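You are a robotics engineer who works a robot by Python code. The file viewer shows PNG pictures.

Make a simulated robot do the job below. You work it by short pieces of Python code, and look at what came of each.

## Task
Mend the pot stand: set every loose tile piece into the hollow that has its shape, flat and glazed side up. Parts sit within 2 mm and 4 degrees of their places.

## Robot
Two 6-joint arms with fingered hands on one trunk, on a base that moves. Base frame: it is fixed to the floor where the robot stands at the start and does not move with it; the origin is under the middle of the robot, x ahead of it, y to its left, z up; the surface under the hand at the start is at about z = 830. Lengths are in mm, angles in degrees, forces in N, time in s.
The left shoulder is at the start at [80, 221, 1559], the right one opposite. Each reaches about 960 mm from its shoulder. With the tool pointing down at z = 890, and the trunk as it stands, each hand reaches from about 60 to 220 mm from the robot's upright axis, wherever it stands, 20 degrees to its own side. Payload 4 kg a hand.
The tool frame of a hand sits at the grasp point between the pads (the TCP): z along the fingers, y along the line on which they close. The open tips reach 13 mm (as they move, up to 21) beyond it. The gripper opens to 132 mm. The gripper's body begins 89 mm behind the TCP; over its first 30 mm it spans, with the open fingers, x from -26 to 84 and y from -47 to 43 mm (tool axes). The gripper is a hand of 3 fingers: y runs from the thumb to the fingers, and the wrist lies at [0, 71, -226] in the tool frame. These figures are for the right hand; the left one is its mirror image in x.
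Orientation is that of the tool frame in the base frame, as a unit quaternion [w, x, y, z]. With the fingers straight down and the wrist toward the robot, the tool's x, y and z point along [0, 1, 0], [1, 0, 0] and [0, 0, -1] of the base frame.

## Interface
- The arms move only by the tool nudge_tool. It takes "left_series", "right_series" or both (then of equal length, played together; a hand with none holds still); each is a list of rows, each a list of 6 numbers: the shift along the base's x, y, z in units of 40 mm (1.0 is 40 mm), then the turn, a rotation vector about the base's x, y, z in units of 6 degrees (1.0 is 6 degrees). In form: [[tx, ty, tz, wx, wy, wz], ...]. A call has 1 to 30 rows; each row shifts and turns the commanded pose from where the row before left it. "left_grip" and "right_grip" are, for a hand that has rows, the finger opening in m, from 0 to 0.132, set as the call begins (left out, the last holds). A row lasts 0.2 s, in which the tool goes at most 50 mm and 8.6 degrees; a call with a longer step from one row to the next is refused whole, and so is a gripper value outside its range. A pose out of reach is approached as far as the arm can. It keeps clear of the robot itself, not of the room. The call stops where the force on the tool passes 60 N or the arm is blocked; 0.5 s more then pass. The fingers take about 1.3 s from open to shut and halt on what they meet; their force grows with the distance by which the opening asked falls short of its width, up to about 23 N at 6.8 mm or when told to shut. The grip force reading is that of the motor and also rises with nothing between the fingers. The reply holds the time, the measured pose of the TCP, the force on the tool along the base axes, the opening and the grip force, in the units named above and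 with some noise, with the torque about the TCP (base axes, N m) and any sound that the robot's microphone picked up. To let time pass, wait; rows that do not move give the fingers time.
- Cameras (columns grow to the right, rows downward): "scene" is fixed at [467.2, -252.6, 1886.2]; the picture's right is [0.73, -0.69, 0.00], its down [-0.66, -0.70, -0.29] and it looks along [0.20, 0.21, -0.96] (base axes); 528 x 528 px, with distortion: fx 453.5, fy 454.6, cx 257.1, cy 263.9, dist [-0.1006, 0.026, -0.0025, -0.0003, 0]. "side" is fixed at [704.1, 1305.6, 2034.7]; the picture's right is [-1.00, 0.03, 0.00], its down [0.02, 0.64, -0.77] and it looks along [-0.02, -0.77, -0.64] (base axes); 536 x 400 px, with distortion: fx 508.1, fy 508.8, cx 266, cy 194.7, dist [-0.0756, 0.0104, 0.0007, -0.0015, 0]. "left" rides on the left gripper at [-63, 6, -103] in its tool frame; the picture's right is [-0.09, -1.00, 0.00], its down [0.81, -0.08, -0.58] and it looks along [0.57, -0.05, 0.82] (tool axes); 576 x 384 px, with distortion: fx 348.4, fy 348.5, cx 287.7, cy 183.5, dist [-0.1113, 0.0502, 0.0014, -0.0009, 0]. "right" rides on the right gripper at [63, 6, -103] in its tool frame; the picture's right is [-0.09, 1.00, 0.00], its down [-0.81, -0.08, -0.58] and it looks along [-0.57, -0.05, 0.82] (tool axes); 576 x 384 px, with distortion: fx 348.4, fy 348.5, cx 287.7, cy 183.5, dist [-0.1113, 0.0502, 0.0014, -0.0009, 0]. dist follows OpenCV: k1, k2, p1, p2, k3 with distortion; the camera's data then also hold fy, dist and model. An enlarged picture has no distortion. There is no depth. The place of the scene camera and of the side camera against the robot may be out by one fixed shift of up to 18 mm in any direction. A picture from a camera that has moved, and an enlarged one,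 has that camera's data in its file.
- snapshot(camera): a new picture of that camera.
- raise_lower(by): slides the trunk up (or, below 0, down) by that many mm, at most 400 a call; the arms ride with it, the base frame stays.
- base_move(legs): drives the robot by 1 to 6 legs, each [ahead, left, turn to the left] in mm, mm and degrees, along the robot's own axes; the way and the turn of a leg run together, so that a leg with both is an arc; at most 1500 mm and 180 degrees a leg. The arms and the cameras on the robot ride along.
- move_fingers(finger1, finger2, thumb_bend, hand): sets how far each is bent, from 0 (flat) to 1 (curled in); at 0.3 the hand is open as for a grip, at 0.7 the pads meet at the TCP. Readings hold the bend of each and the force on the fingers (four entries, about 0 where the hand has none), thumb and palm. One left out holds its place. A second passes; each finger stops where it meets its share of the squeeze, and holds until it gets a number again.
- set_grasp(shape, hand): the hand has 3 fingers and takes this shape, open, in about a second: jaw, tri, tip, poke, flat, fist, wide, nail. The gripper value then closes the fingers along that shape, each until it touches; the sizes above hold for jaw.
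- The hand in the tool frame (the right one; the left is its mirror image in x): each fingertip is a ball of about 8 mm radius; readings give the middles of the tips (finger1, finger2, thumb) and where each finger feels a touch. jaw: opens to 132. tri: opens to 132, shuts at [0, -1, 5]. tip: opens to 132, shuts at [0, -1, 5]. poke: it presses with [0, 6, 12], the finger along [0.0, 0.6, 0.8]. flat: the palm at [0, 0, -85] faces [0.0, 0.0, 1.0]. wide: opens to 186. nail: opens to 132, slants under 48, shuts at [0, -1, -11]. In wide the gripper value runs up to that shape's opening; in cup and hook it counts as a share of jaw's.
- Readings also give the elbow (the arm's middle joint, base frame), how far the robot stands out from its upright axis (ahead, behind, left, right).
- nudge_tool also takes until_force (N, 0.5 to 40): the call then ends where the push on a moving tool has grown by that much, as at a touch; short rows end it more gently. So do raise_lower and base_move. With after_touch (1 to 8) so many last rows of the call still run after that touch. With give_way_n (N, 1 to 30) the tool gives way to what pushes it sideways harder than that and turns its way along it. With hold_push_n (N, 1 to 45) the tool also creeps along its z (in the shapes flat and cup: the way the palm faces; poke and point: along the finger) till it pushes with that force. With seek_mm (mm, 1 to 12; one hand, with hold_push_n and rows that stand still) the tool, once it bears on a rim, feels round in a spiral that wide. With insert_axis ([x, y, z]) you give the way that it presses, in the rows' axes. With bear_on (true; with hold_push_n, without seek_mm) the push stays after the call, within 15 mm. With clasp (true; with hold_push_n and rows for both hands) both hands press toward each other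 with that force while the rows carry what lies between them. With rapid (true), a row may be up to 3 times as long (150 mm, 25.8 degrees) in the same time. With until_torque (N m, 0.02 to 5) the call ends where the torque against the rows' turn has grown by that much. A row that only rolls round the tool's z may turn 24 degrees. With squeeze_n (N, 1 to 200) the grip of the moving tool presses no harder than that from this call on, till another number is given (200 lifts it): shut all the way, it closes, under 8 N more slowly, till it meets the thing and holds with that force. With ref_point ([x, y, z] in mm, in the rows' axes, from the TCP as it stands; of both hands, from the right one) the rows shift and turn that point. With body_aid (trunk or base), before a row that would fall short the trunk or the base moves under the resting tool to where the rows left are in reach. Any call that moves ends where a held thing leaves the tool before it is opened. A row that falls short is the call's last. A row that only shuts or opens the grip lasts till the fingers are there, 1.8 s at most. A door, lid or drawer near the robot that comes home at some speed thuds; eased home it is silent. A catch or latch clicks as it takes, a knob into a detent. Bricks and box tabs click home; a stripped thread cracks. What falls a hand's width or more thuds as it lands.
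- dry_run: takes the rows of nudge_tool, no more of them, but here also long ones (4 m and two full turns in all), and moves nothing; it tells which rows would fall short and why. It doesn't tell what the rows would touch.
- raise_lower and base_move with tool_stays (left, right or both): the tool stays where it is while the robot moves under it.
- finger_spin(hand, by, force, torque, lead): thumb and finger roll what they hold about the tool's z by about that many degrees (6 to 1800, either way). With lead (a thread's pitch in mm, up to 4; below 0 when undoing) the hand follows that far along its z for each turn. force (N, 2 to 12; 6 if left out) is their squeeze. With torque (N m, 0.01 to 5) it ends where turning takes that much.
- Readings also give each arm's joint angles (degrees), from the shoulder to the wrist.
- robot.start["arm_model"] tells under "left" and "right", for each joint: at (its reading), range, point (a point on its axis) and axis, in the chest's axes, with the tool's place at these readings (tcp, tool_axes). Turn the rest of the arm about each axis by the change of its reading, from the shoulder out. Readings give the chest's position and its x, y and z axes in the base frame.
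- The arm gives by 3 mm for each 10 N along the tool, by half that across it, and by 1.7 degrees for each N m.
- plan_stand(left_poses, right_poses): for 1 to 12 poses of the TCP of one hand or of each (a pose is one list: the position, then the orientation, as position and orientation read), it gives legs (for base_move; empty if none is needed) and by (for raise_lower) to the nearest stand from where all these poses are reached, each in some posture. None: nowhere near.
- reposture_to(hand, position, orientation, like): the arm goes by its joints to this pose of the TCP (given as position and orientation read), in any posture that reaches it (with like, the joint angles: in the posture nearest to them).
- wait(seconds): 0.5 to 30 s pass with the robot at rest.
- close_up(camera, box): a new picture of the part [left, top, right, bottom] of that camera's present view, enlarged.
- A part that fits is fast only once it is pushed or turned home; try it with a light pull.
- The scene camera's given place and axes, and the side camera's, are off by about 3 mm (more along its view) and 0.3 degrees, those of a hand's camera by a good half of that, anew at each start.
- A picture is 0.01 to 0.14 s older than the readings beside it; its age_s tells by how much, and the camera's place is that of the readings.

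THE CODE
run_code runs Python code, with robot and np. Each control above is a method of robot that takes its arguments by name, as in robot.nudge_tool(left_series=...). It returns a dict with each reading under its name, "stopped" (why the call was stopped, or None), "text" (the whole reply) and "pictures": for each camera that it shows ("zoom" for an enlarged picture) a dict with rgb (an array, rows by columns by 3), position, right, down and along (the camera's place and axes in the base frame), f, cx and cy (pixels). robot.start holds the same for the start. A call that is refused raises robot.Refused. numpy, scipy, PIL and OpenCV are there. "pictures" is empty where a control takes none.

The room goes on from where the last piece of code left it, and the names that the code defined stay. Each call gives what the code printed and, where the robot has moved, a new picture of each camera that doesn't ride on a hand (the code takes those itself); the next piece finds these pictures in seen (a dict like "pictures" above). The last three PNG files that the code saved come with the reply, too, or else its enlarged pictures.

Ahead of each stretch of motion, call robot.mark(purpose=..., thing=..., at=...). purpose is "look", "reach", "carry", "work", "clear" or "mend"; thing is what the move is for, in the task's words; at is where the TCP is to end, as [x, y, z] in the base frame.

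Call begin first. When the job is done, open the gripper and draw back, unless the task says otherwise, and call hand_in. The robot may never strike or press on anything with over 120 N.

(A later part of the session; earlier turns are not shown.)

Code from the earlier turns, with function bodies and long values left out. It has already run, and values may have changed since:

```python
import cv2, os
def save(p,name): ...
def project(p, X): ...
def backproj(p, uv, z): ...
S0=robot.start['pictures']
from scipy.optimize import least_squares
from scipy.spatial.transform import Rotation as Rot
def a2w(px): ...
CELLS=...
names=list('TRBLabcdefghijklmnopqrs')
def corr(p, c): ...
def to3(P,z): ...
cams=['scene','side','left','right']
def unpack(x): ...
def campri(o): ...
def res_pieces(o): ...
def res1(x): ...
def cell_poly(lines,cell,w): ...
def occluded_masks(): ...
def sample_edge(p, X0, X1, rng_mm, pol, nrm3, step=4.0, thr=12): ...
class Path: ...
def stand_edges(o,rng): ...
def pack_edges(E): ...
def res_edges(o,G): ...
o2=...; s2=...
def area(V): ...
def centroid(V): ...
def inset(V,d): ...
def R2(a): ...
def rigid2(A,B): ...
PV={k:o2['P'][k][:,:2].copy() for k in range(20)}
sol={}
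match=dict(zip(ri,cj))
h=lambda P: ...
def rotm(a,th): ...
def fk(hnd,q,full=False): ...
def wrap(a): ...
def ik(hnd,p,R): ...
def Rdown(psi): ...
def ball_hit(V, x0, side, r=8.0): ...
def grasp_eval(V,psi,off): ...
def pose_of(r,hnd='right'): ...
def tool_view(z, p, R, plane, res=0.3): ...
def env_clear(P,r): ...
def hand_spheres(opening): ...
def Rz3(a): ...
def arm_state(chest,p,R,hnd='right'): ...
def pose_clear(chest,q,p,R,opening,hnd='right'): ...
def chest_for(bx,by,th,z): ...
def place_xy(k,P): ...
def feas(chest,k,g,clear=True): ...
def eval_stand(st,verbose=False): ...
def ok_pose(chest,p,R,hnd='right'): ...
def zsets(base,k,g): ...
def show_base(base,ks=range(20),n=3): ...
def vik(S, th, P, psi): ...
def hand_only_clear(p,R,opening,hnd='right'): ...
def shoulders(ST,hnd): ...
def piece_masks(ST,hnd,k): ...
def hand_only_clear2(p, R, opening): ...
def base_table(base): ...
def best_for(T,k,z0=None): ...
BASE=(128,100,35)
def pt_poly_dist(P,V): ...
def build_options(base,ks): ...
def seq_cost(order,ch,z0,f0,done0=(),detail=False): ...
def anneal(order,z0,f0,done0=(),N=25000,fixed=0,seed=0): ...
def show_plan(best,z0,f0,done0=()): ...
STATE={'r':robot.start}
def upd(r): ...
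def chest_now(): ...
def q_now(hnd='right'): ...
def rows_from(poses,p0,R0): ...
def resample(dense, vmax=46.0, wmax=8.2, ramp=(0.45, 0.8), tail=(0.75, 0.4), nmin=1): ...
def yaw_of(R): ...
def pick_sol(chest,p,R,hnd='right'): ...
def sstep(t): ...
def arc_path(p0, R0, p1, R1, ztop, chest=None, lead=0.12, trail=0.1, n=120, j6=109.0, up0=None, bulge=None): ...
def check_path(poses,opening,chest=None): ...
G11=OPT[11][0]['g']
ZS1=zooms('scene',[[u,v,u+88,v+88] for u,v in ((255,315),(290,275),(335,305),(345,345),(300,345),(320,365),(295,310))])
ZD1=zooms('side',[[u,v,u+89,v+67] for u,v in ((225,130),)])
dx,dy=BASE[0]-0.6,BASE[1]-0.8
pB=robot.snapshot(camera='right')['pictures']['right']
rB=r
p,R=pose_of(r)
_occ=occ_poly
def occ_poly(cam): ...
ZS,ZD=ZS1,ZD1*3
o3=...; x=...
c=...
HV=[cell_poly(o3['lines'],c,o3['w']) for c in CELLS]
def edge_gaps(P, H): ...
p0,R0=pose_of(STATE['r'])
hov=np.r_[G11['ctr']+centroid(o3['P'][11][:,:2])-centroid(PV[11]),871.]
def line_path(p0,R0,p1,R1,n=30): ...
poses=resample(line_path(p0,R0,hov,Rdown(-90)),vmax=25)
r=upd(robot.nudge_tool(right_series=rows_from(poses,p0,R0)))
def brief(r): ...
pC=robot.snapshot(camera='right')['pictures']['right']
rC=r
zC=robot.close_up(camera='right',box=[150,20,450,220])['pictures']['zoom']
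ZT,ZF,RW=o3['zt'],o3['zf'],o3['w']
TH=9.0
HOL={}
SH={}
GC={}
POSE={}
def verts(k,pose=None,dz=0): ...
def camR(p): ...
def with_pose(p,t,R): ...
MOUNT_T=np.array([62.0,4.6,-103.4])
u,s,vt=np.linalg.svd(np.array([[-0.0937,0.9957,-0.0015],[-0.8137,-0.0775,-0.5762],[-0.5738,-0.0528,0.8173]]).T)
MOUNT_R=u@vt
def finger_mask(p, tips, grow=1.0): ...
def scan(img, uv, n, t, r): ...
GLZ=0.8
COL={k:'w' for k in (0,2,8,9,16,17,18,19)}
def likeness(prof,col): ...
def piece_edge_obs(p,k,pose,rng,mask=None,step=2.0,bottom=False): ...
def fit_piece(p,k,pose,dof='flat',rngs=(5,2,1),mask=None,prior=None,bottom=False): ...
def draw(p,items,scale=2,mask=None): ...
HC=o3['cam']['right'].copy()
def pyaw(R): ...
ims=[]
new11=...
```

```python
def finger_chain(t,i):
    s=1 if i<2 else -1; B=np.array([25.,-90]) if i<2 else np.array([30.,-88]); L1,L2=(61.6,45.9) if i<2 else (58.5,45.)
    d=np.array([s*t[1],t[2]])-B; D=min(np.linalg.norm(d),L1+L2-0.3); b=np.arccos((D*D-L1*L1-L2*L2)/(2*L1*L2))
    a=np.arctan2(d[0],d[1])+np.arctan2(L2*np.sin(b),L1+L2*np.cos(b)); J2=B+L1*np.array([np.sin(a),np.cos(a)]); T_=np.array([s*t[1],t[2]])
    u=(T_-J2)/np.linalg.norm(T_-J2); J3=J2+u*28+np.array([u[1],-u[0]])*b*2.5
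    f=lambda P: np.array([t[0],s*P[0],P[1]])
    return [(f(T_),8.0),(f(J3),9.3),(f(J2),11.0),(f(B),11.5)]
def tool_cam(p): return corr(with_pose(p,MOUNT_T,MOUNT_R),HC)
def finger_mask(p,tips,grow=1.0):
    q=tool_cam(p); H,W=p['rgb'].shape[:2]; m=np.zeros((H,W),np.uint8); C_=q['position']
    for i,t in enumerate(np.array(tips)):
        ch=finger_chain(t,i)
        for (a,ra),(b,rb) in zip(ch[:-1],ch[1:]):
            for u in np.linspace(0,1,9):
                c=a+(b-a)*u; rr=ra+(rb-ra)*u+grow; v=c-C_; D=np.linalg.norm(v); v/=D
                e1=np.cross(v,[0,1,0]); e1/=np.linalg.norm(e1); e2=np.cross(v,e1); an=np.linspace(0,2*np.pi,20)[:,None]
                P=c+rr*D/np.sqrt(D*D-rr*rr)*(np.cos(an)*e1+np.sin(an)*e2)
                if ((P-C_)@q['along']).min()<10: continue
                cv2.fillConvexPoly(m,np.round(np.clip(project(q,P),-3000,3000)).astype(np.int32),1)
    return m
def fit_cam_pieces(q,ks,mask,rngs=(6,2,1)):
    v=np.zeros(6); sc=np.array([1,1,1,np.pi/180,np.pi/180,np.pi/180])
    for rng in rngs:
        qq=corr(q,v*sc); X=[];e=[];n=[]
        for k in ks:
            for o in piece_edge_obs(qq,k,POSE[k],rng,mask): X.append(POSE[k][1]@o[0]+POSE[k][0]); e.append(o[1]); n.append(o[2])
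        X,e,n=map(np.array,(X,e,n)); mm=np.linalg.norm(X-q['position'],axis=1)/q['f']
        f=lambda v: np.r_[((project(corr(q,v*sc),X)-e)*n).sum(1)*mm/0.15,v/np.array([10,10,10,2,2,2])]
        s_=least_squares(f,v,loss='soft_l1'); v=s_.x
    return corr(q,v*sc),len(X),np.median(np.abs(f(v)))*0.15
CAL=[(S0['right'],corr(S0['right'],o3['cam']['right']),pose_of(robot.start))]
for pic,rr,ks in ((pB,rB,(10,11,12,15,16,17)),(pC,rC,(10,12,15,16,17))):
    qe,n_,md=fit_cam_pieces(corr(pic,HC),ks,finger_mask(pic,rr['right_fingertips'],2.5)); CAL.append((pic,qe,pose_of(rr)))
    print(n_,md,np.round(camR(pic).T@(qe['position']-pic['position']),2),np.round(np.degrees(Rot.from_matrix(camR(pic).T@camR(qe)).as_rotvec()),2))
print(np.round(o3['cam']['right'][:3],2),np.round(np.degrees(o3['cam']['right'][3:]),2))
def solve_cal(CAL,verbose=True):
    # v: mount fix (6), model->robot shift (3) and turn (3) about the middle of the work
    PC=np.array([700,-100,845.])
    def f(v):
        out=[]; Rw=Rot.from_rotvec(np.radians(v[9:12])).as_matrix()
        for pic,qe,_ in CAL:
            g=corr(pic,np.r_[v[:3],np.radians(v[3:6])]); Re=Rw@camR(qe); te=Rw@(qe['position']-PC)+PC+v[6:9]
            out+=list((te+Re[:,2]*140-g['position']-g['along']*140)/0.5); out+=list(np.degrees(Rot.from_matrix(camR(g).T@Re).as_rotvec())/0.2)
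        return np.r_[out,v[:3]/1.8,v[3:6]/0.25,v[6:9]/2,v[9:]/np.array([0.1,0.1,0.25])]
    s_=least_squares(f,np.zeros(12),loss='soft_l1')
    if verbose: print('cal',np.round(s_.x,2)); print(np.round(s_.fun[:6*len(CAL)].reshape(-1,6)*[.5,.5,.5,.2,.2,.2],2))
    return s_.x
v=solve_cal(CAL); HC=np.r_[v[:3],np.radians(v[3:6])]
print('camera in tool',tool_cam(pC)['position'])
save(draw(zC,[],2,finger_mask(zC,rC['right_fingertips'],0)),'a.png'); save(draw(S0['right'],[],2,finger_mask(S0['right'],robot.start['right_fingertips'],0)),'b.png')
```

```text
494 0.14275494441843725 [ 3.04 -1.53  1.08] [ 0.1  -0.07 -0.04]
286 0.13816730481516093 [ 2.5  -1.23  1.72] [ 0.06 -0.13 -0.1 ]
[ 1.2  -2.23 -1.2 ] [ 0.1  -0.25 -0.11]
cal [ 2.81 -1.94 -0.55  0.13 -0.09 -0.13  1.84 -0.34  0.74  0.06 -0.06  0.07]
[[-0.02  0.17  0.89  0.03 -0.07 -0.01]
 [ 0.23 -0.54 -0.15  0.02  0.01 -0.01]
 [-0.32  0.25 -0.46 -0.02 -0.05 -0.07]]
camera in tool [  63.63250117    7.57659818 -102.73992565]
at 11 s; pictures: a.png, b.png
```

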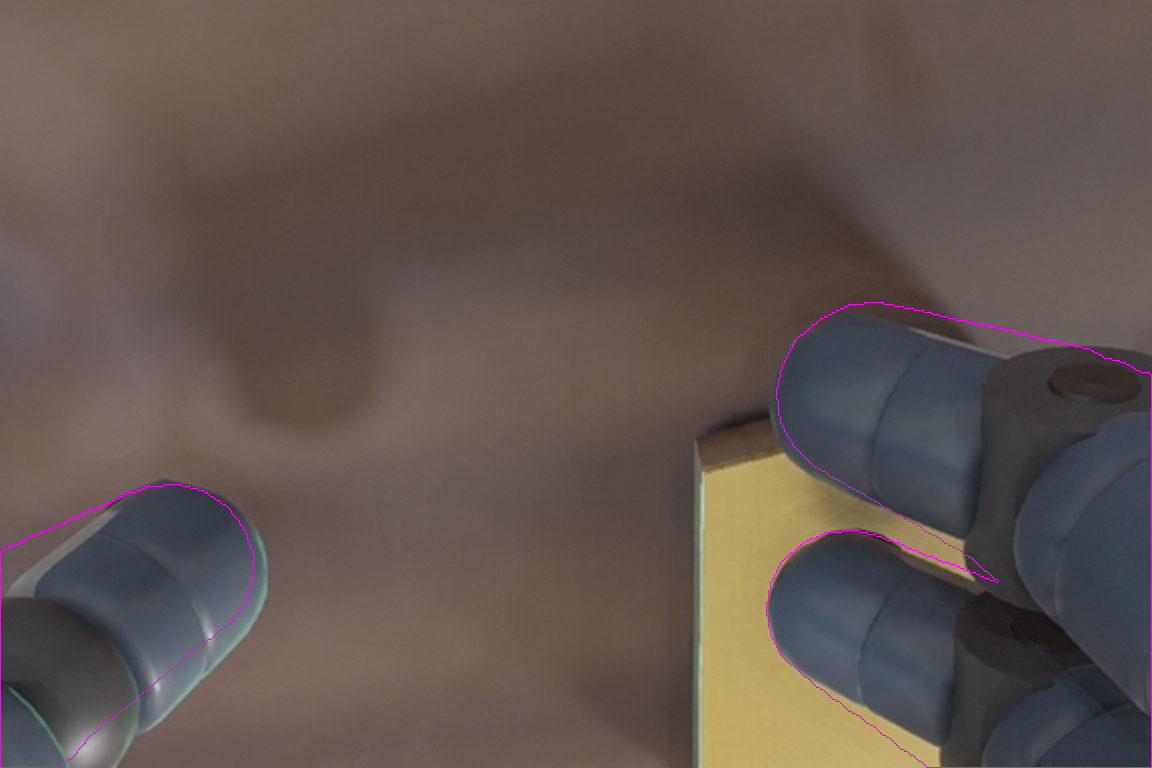

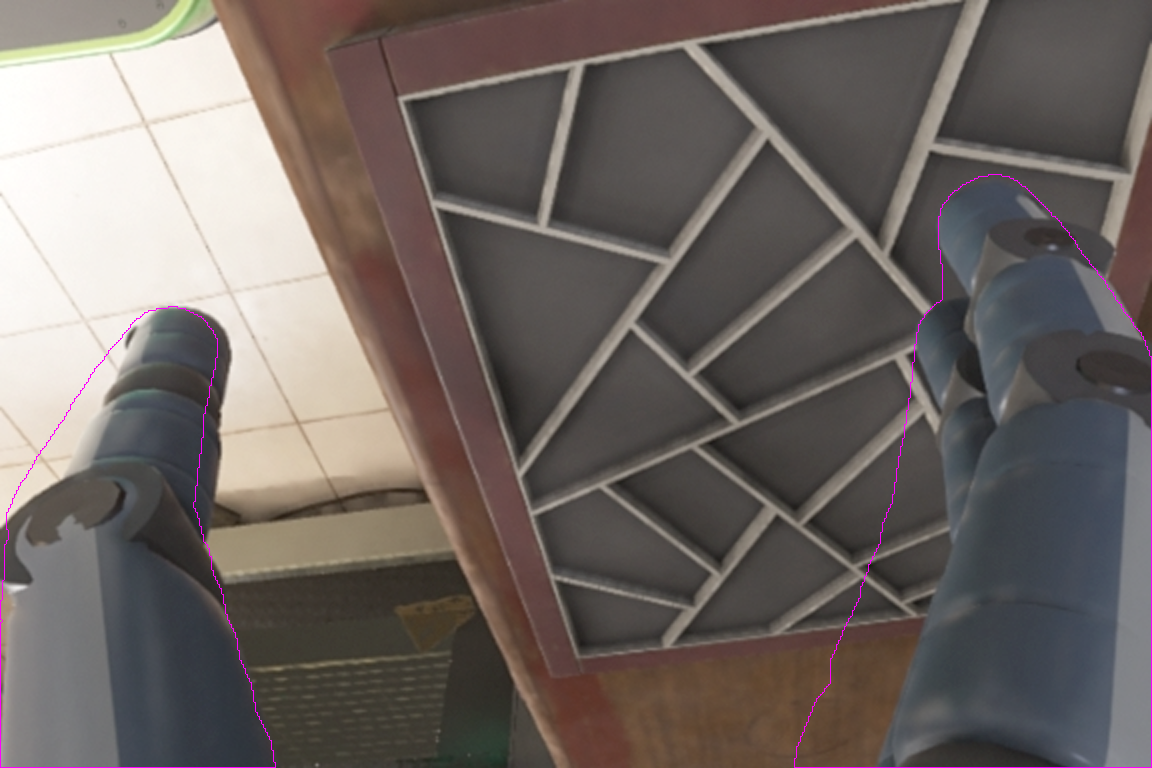

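```python
OFF=v[6:9].copy()
def tool_from_cam(q):
    tc=tool_cam(q); Rt=camR(q)@camR(tc).T; return q['position']-Rt@tc['position'],Rt
def look(box=None):
    p=robot.snapshot(camera='right')['pictures']['right'] if box is None else robot.close_up(camera='right',box=box)['pictures']['zoom']
    return p
def model_cam(p):
    q=corr(p,HC); q['position']=q['position']-OFF; return q
def tool_now():
    p1,R1=pose_of(STATE['r']); p2,R2_=tool_from_cam(corr(look(),HC))
    return (p1+2*p2)/3, Rot.from_matrix(np.array([R1,R2_,R2_])).mean().as_matrix()
def local_grasp(k,g):
    # grasp in the piece's own frame (as it will lie in its hollow)
    th,t,_=rigid2(PV[k],SH[k]); return dict(c=R2(th)@g['ctr']+t,psi=g['psi']+np.degrees(th),w=g['width'],dy=g['dy'],tips=g['tips']@R2(th).T+t,g=g)
def grasp_pose(k,lg,h=1.2,pose=None):
    # tool pose (model frame) with the tips h above the piece's underside
    t,R=pose or POSE[k]; return R@np.r_[lg['c']+0.5*np.array([np.cos(np.radians(lg['psi'])),np.sin(np.radians(lg['psi']))])*0,13-TH+h]+t, R@Rdown(lg['psi'])
def move(poses,p0,R0,**kw):
    rows=rows_from(poses,p0,R0); r=None
    while rows:
        r=upd(robot.nudge_tool(right_series=rows[:30],**kw)); rows=rows[30:]; kw.pop('right_grip',None)
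        if r['stopped']: break
    return r
def info_s(i): return {a:b for a,b in i.items() if a not in('ob','res')}
LG={}; LG[11]=local_grasp(11,G11)
qe=CAL[2][1]; m=finger_mask(pC,rC['right_fingertips'])
ps,info=fit_piece(qe,11,new11,'flat',mask=m); print(ps[0],pyaw(ps[1]),info_s(info)); POSE[11]=ps
k=11; pg,Rg=grasp_pose(k,LG[k]); p0,R0=tool_now(); print(p0,pg+OFF,yaw_of(Rg))
robot.mark(purpose='reach',thing='yellow trapezoid tile piece',at=[float(x) for x in pg+OFF])
poses=resample(arc_path(p0,R0,pg+OFF+[0,0,16],Rg,p0[2]+1,lead=0,trail=0),vmax=25)
r=move(poses,p0,R0); brief(r)
BOX=[108,10,468,250]
def measure_piece(k,dof='level',box=BOX,rngs=(5,2,1),pose=None,prior=None):
    z=look(box); q=model_cam(z); m=finger_mask(z,STATE['r']['right_fingertips'])
    ps,info=fit_piece(q,k,pose or POSE[k],dof,mask=m,rngs=rngs,prior=prior,bottom=True); return q,m,ps,info
for dof in ('flat','level','full'):
    q,m,ps,info=measure_piece(11,dof); print(dof,np.round(ps[0]-POSE[k][0],2),np.round(np.degrees(Rot.from_matrix(ps[1]@POSE[k][1].T).as_rotvec()),2),info_s(info))
    for lev in (0,-GLZ,-TH): print('   ',lev,np.round(np.median([x for x,o in zip(info['res'],info['ob']) if o[4]==lev]),3))
save(draw(q,[(verts(k,ps),(255,0,0))],2,m),'a.png'); save(cv2.resize(look([220,60,340,140])['rgb'],None,fx=2,fy=2,interpolation=cv2.INTER_CUBIC),'b.png')
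```

```text
[695.84995941 -11.99778855 846.27882086] 149.15733403156955 {'n': 49, 'nall': 53, 'rms': 0.125, 'edges': [3, 7, 16, 23]}
[732.56113515  24.86649971 872.57255484] [697.72378499 -11.41551283 852.21775338] -91.90356470942913
t 12.0 stop None p [696.4 -10.6 868. ] yaw -92.1 tilt [-0.1  0.3] F [0.4, 0.2, 0.2] w 49.9 gf 0.1 ff [0.0, 0.0, 0.1, 0.0, 0.0, 0.0] tips [[11.9, 33.6, 4.9], [-11.9, 33.0, 5.0], [0.1, -33.6, 4.1]] q [ 43.   1.  80.  40. -87.  80.] chest [130.5, 102.9, 1557.9] []
flat [-0.51 -0.94  0.  ] [0.   0.   0.02] {'n': 111, 'nall': 111, 'rms': 0.095, 'edges': [32, 37, 16, 26]}
    0 0.055
    -0.8 -0.081
    -9.0 0.005
level [-0.55 -0.94 -0.18] [0.   0.   0.02] {'n': 111, 'nall': 111, 'rms': 0.095, 'edges': [32, 37, 16, 26]}
    0 0.046
    -0.8 -0.072
    -9.0 -0.004
full [-0.65 -0.94 -0.5 ] [0.16 0.81 0.04] {'n': 111, 'nall': 111, 'rms': 0.052, 'edges': [32, 37, 16, 26]}
    0 0.016
    -0.8 0.022
    -9.0 -0.04
at 12 s; pictures: scene, side, a.png, b.png
```

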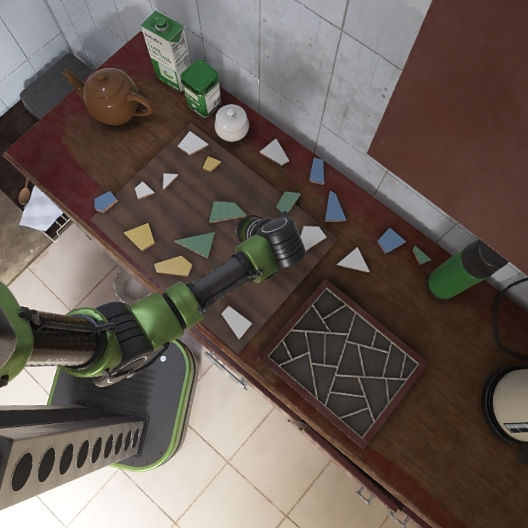

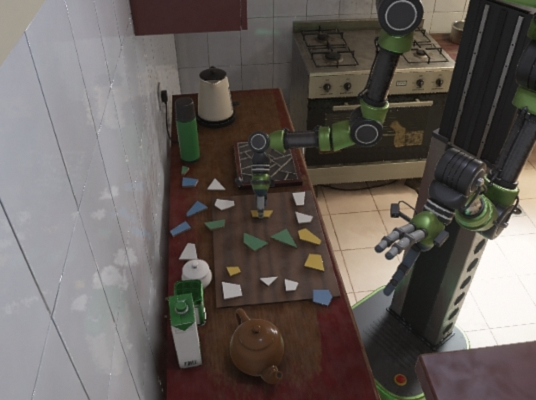

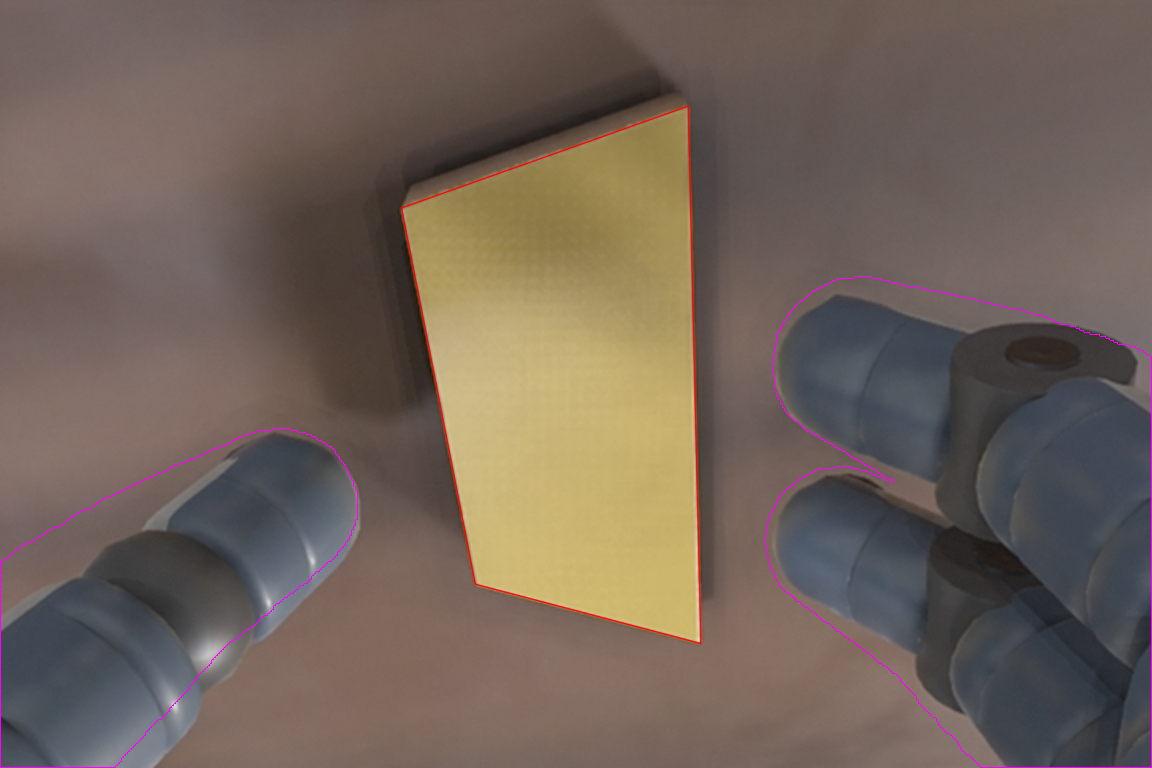

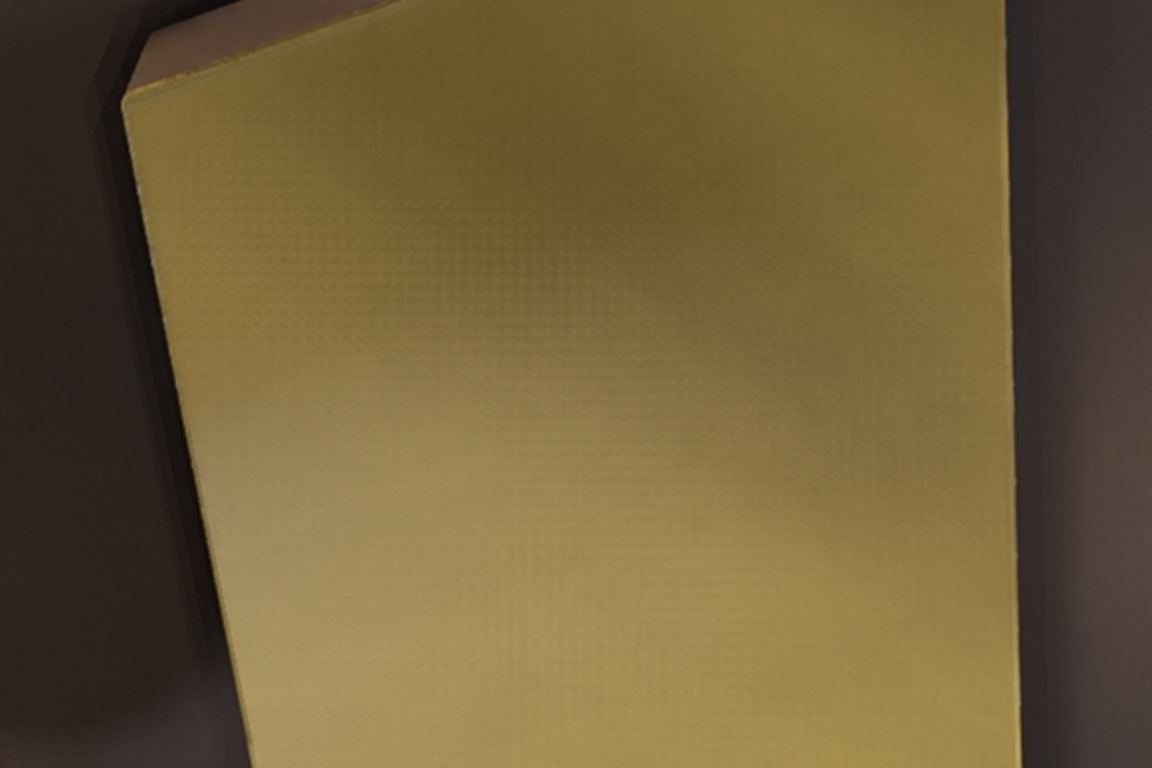

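```python
def rel_rows(dp,Rd,n=None,vmax=10.):
    n=n or max(2,int(np.ceil(np.linalg.norm(dp)/vmax))); w=np.linspace(1.4,0.6,n); w/=w.sum(); rv=np.degrees(Rot.from_matrix(Rd).as_rotvec())
    # the sideways part and the turn come first
    w2=np.zeros(n); m_=max(1,n-1); w2[:m_]=np.linspace(1.5,0.5,m_) if m_>1 else 1; w2/=w2.sum()
    return [[float(x) for x in np.r_[dp[:2]*b/40,dp[2]*a/40,rv*b/6]] for a,b in zip(w,w2)]
q,m,ps,info=measure_piece(11,'level'); pt,Rt=tool_from_cam(q); pg,Rg=grasp_pose(11,LG[11],h=1.2,pose=ps)
dp=pg-pt; Rd=Rg@Rt.T; print(np.round(dp,2),np.round(np.degrees(Rot.from_matrix(Rd).as_rotvec()),2))
r=upd(robot.nudge_tool(right_series=rel_rows(dp,Rd,3),until_force=3)); brief(r)
q,m,ps2,info=measure_piece(11,'level',pose=ps); pt,Rt=tool_from_cam(q); pg,Rg=grasp_pose(11,LG[11],h=0,pose=ps2); print('tool - ideal',np.round(pt-pg,2),info_s(info))
r=upd(robot.nudge_tool(right_series=[[0,0,0,0,0,0]],right_grip=0.0,squeeze_n=8)); brief(r); print(r['text'])
def in_hand(q,ps):
    pt,Rt=tool_from_cam(q); return Rt.T@(ps[0]-pt),Rt.T@ps[1]
def show_in_hand(k,ih):
    t,R=ih; c=R@np.r_[LG[k]['c'],0]+t; e=np.degrees(Rot.from_matrix(R@Rdown(LG[k]['psi'])).as_rotvec()); print('grasp point in tool',np.round(c,2),'turn',np.round(e,2))
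show_in_hand(11,in_hand(q,ps2))
for dof in ('level','full'):
    q,m,ps3,info=measure_piece(11,dof,pose=ps2); show_in_hand(11,in_hand(q,ps3)); print(info_s(info))
save(draw(q,[(verts(k,ps3),(255,0,0))],2,m),'a.png')
```

```text
[ -0.52  -0.71 -16.26] [-0.01 -0.28  0.09]
t 13.7 stop stopped in row 3 (right hand): the force on the tool changed by as much as was asked; the commanded pose now lies on the row's line, as far along as the tool got p [696.2 -11.  852. ] yaw -92.2 tilt [-0.2 -0.2] F [-0.5, 0.3, -0.3] w 49.9 gf 0.1 ff [0.1, 0.1, 0.0, 0.1, 0.0, 0.0] tips [[11.9, 33.6, 4.9], [-11.9, 33.0, 5.0], [0.1, -33.6, 4.1]] q [ 44.   1.  77.  40. -85.  78.] chest [130.6, 102.8, 1557.9] []
tool - ideal [0.25 0.02 1.83] {'n': 111, 'nall': 111, 'rms': 0.097, 'edges': [32, 37, 16, 26]}
t 15.3 stop None p [696.4 -11.4 852.5] yaw -92.2 tilt [-0.2 -0.2] F [0.0, -0.5, 0.6] w 29.4 gf 8.5 ff [3.4, 3.3, 0.0, 0.0, 6.6, 0.0] tips [[11.5, 21.0, 4.8], [-12.1, 20.5, 5.0], [-0.4, -24.7, 3.1]] q [ 44.   1.  77.  40. -85.  78.] chest [130.4, 102.9, 1557.9] [('right_touch', [[12.2, 14.5, 6.5], [-11.3, 15.1, 5.4], [0.2, -18.3, 5.4]])]
t: 15.3
left_position: [467.8, 676.9, 1313.3]
left_orientation: [0.245, 0.336, 0.731, 0.541]
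left_force: [0.3, -0.3, -0.2]
left_mean force: [0.16, -0.05, 0.09]
left_wrist_torque: [0.01, 0.0, -0.01]
left_gripper_width: 132.0
left_finger_force: 0.0
left_shape: jaw
left_bend: [0.3, 0.3, 0.3]
left_finger forces: [0.0, 0.1, 0.0, 0.1, 0.0, 0.1]
left_fingertips: [[-11.7, 72.9, 4.7], [12.2, 73.4, 4.9], [-0.1, -75.0, 4.1]]
left_joint angles: [5.1, 9.9, 0.0, 133.2, -0.2, -110.1, -0.3]
left_elbow: [140.0, 391.6, 1194.3]
right_position: [696.4, -11.4, 852.5]
right_orientation: [0.002, 1.0, -0.019, 0.002]
right_force: [0.0, -0.5, 0.6]
right_mean force: [-0.07, -0.17, 0.18]
right_wrist_torque: [-0.01, 0.0, 0.02]
right_gripper_width: 29.4
right_finger_force: 8.5
right_shape: jaw
right_bend: [0.62, 0.62, 0.6]
right_finger forces: [3.4, 3.3, 0.0, 0.0, 6.6, 0.0]
right_fingertips: [[11.5, 21.0, 4.8], [-12.1, 20.5, 5.0], [-0.4, -24.7, 3.1]]
right_touch: [[12.2, 14.5, 6.5], [-11.3, 15.1, 5.4], [0.2, -18.3, 5.4]]
right_joint angles: [43.6, 1.3, 0.0, 77.2, 39.9, -84.7, 78.0]
right_elbow: [367.7, -38.5, 1184.1]
right joints allow a turn about the tool's z of: [80.0, -270.0]
trunk travel left (down, up): [-811.0, 29.0]
robot x, y, heading: [124.8, 100.3, 35.8]
stands out: [650.0, 290.0, 298.0, 546.0]
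chest position: [130.4, 102.9, 1557.9]
chest axes: [[0.8118, 0.5839, -0.0018], [-0.5839, 0.8118, 0.0003], [0.0017, 0.0008, 1.0]]
grasp point in tool [-0.28  0.02  5.83] turn [ 0.05 -0.26 -0.17]
grasp point in tool [-0.47 -0.81  6.07] turn [ 0.03 -0.28 -0.18]
{'n': 87, 'nall': 87, 'rms': 0.11, 'edges': [32, 19, 16, 20]}
grasp point in tool [-0.62 -0.81  6.56] turn [-0.05 -1.05 -0.22]
{'n': 87, 'nall': 88, 'rms': 0.064, 'edges': [32, 19, 16, 20]}
at 15 s; pictures: scene, side, a.png
```

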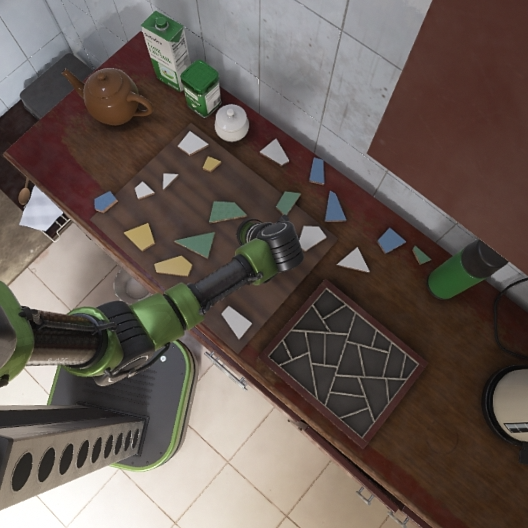

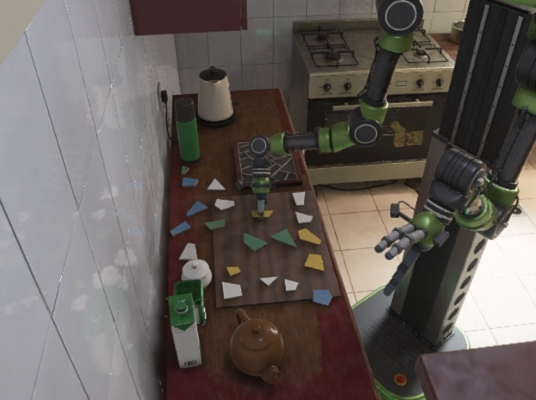

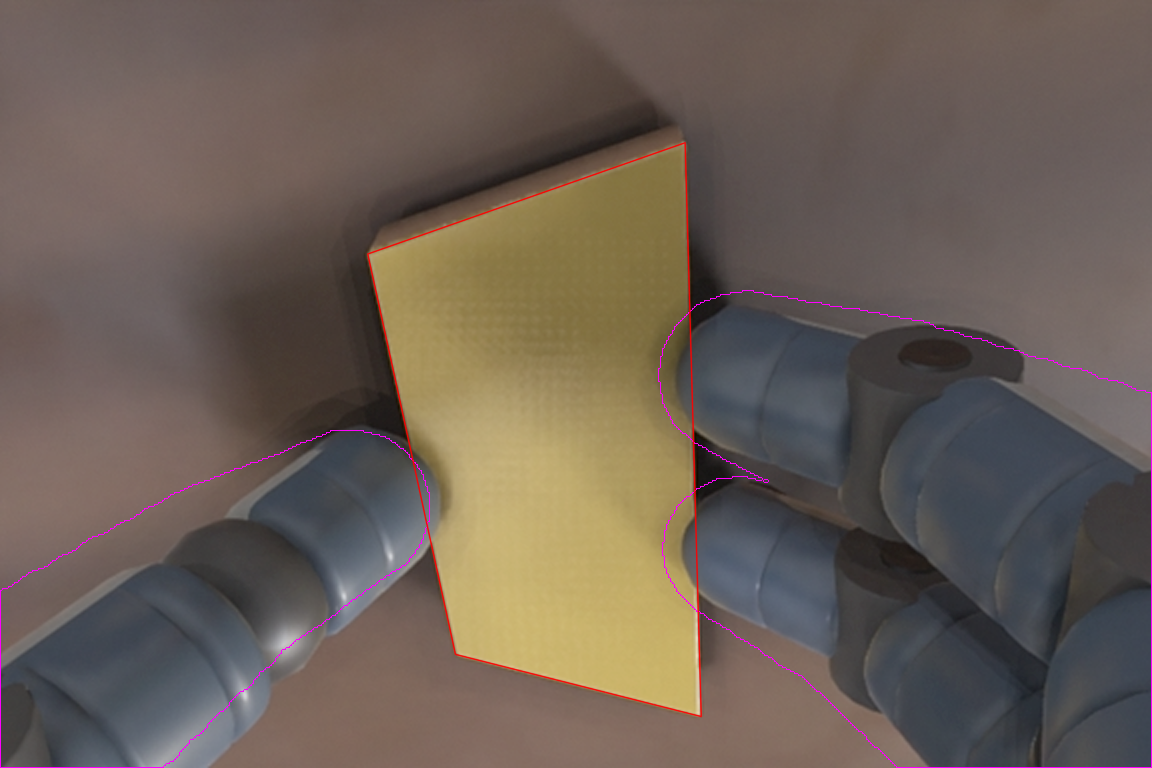

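```python
IH=in_hand(q,measure_piece(11,'level',pose=ps2)[2]); IHfull=in_hand(q,ps3)
pt_goal=np.r_[GC[11]+LG[11]['c'],ZT+14]+OFF
robot.mark(purpose='carry',thing='yellow trapezoid tile piece',at=[float(x) for x in pt_goal])
r=upd(robot.nudge_tool(right_series=[[0,0,0.12,0,0,0],[0,0,0.2,0,0,0],[0,0,0.2,0,0,0]])); brief(r)
def measure_held(k,ih,dof='full',prior=(3,3,3,3,3,3),rngs=(3,1.5,0.8),box=BOX):
    # in the tool frame; 'level' keeps the tilt of ih
    z=look(box); tq=tool_cam(z); m=finger_mask(z,STATE['r']['right_fingertips'],1.5)
    ps,info=fit_piece(tq,k,ih,dof,mask=m,rngs=rngs,prior=prior if dof=='full' else None,bottom=True); return tq,m,ps,info
tq,m,ih2,info=measure_held(11,IHfull); show_in_hand(11,IHfull); show_in_hand(11,ih2); print(info_s(info))
save(draw(tq,[(verts(11,ih2),(255,0,0))],2,m),'a.png')
```

```text
t 16.5 stop None p [696.5 -12.  872.8] yaw -92.2 tilt [-0.2 -0.2] F [0.2, -0.1, -0.6] w 24.7 gf 8.5 ff [2.4, 2.7, 0.0, 0.0, 5.4, 0.1] tips [[11.7, 17.2, 4.1], [-12.6, 17.7, 3.8], [-0.1, -20.2, 2.7]] q [ 44.   0.  82.  40. -88.  80.] chest [130.5, 102.9, 1557.9] [('right_touch', [[11.8, 10.7, 5.4], [-13.2, 11.1, 6.1], [0.1, -21.5, 13.1]])]
grasp point in tool [-0.62 -0.81  6.56] turn [-0.05 -1.05 -0.22]
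grasp point in tool [-0.7  -4.76  9.11] turn [-13.37  -0.78  -0.67]
{'n': 90, 'nall': 91, 'rms': 0.081, 'edges': [32, 29, 16, 13]}
at 17 s; pictures: scene, side, a.png
```

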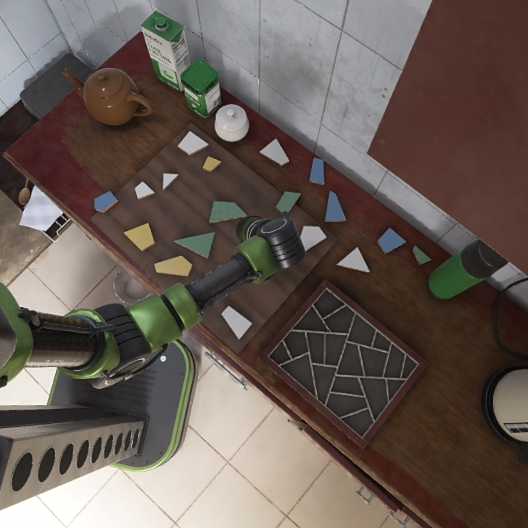

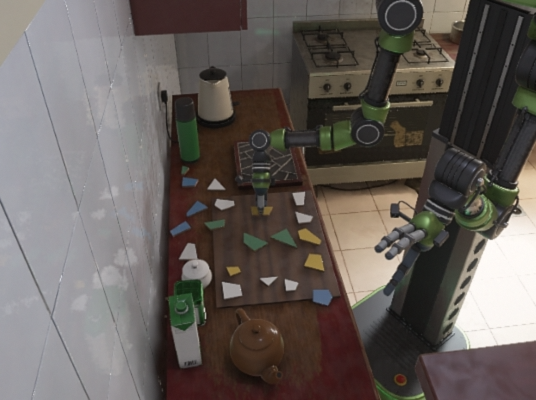

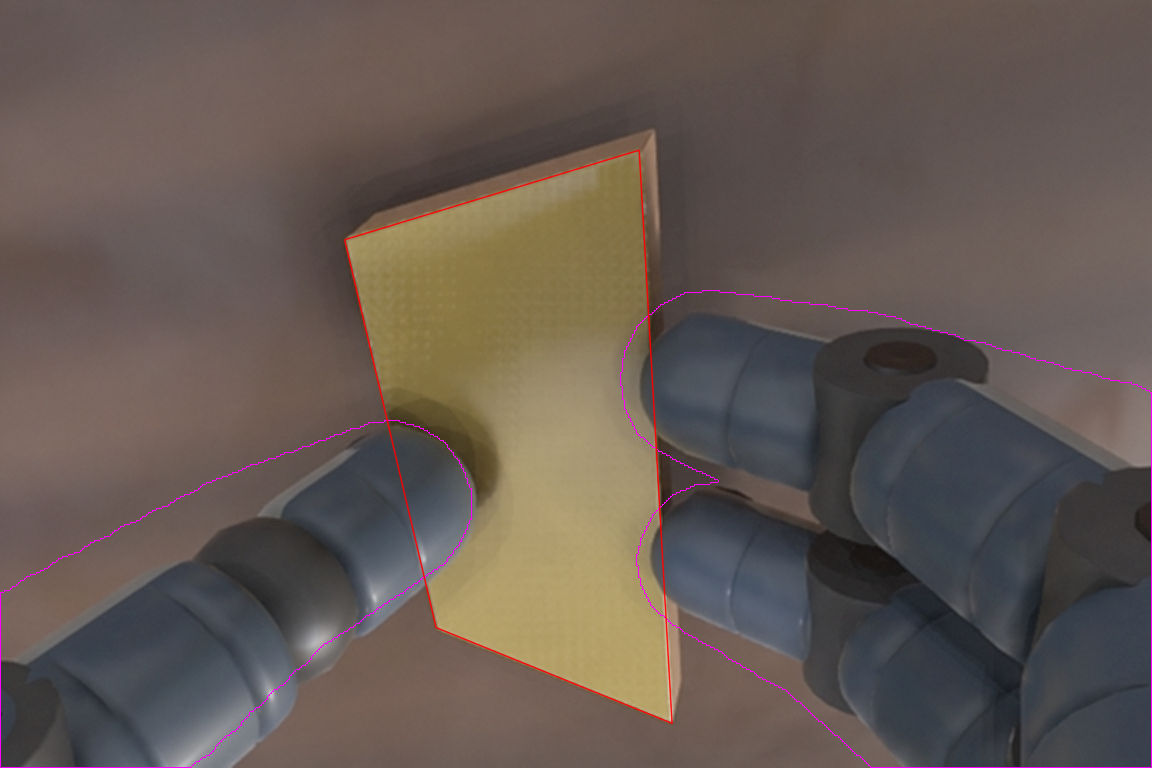

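```python
robot.mark(purpose='mend',thing='yellow trapezoid tile piece',at=[696.5,-12.0,859.5])
r=upd(robot.nudge_tool(right_series=[[0,0,-0.2,0,0,0],[0,0,-0.08,0,0,0],[0,0,-0.05,0,0,0]],until_force=3)); brief(r)
r=upd(robot.nudge_tool(right_series=[[0,0,0,0,0,0],[0,0,0,0,0,0],[0,0,0.15,0,0,0],[0,0,0.2,0,0,0]],right_grip=0.046)); brief(r)
r=upd(robot.set_grasp(shape='nail',hand='right')); brief(r); print(r['right_bend'],r['right_shape'])
save(draw(look(),[],2),'a.png')
```

```text
t 17.6 stop None p [696.6 -12.2 860.6] yaw -92.2 tilt [-0.2 -0.2] F [0.5, -0.1, -0.9] w 24.4 gf 7.9 ff [2.5, 3.0, 0.0, 0.0, 5.6, 0.0] tips [[11.7, 17.2, 4.1], [-12.4, 17.9, 4.5], [-0.1, -20.2, 2.7]] q [ 44.   1.  79.  40. -86.  79.] chest [130.6, 102.8, 1557.9] [('right_touch', [[12.4, 11.0, 6.0], [-12.7, 11.2, 6.3], [-0.8, -21.5, 13.2]])]
t 19.7 stop None p [696.9 -11.2 875. ] yaw -92.2 tilt [-0.2 -0.3] F [0.2, 0.5, -0.1] w 46.0 gf 0.0 ff [0.1, 0.0, 0.1, 0.0, 0.1, 0.1] tips [[11.9, 31.0, 4.6], [-11.6, 31.0, 5.1], [0.4, -32.7, 4.6]] q [ 44.   0.  82.  40. -88.  80.] chest [130.3, 102.9, 1557.9] []
t 20.6 stop None p [696.8 -11.1 874.9] yaw -92.2 tilt [-0.2 -0.2] F [0.3, -0.4, -0.7] w 129.1 gf 0.0 ff [0.1, 0.1, 0.1, 0.0, 0.0, 0.0] tips [[12.2, 71.8, 5.7], [-12.0, 71.6, 5.7], [0.4, -72.4, 5.2]] q [ 44.   0.  82.  40. -88.  80.] chest [130.5, 102.9, 1557.9] []
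[0.31, 0.31, 0.31] nail
at 21 s; pictures: scene, side, a.png
```

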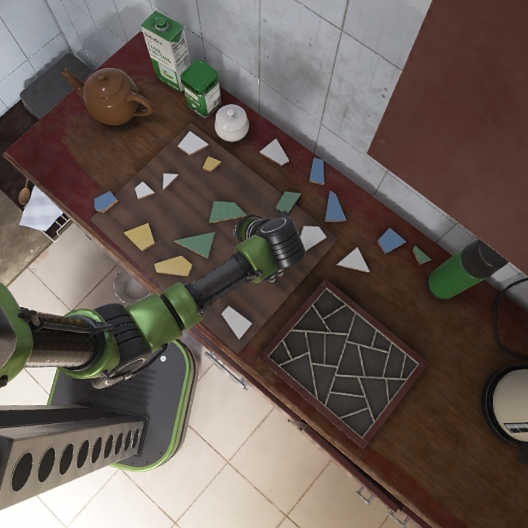

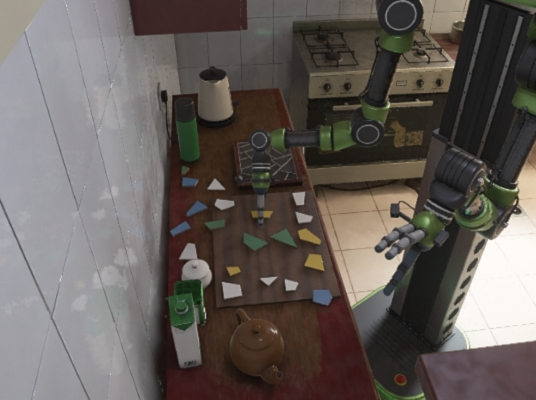

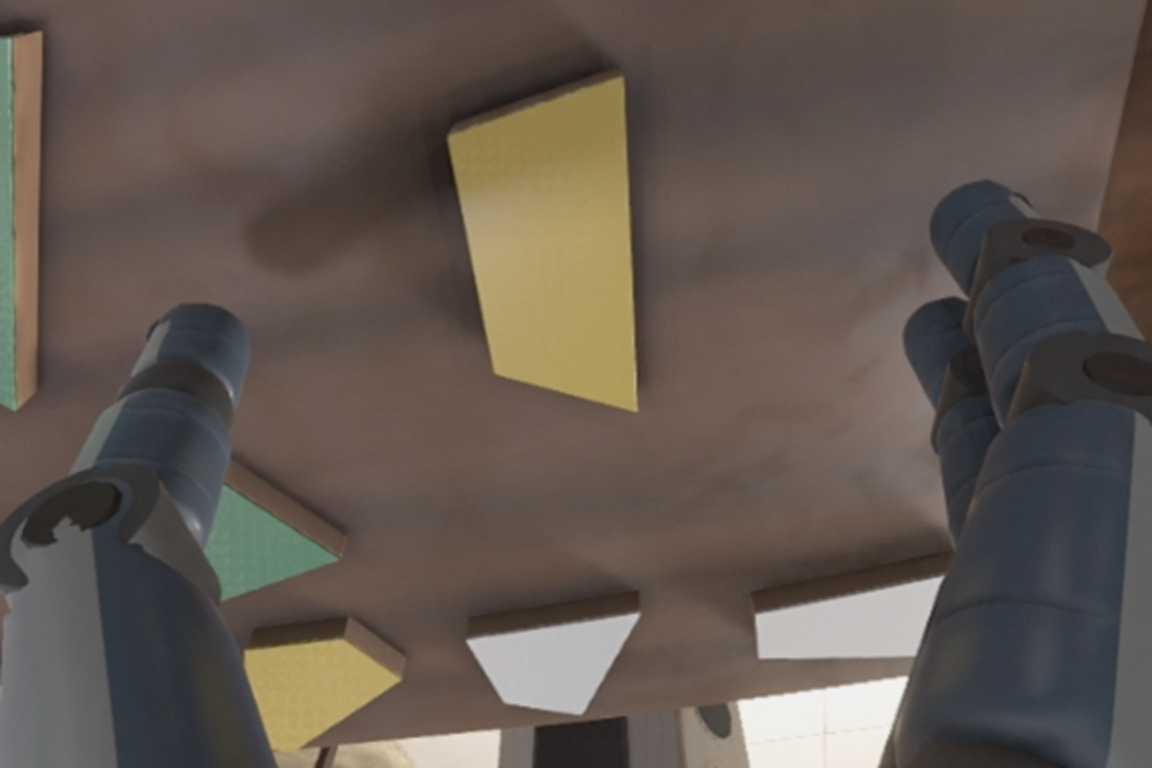

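```python
q,m,ps,info=measure_piece(11,'level'); print(np.round(ps[0]-POSE[11][0],2),pyaw(ps[1]),info_s(info)); POSE[11]=ps
pt,Rt=tool_from_cam(q); pg,Rg=grasp_pose(11,LG[11],h=0,pose=ps); dp=pg+[0,0,13]-pt; print(dp)
robot.mark(purpose='reach',thing='yellow trapezoid tile piece',at=[float(x) for x in pg+OFF-[0,0,15]])
r=upd(robot.nudge_tool(right_series=rel_rows(dp,Rg@Rt.T,6),right_grip=0.045)); brief(r); print(r['right_bend'])
z=look(); save(draw(z,[],2),'a.png')
zs_=corr(robot.close_up(camera='scene',box=[205,180,293,268])['pictures']['zoom'],o3['cam']['scene']); save(cv2.resize(zs_['rgb'],None,fx=2,fy=2,interpolation=cv2.INTER_CUBIC),'b.png')
z=look([120,60,480,300]); save(draw(z,[],2),'c.png')
```

```text
[-2.01  2.36 -1.49] 148.8023900774373 {'n': 111, 'nall': 111, 'rms': 0.085, 'edges': [32, 37, 16, 26]}
[ -0.89539197   3.55957603 -10.39627115]
t 22.5 stop None p [695.3  -8.1 863.6] yaw -92.2 tilt [-0.2 -0.2] F [-0.4, 0.4, 0.1] w 52.7 gf 0.0 ff [0.0, 0.0, 0.0, 0.0, 0.0, 0.0] tips [[12.5, 33.3, -7.4], [-12.3, 32.8, -8.4], [0.2, -32.9, -8.2]] q [ 43.   0.  80.  40. -86.  80.] chest [130.5, 102.9, 1557.9] []
[0.57, 0.57, 0.48]
at 23 s; pictures: scene, side, a.png, b.png, c.png
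```

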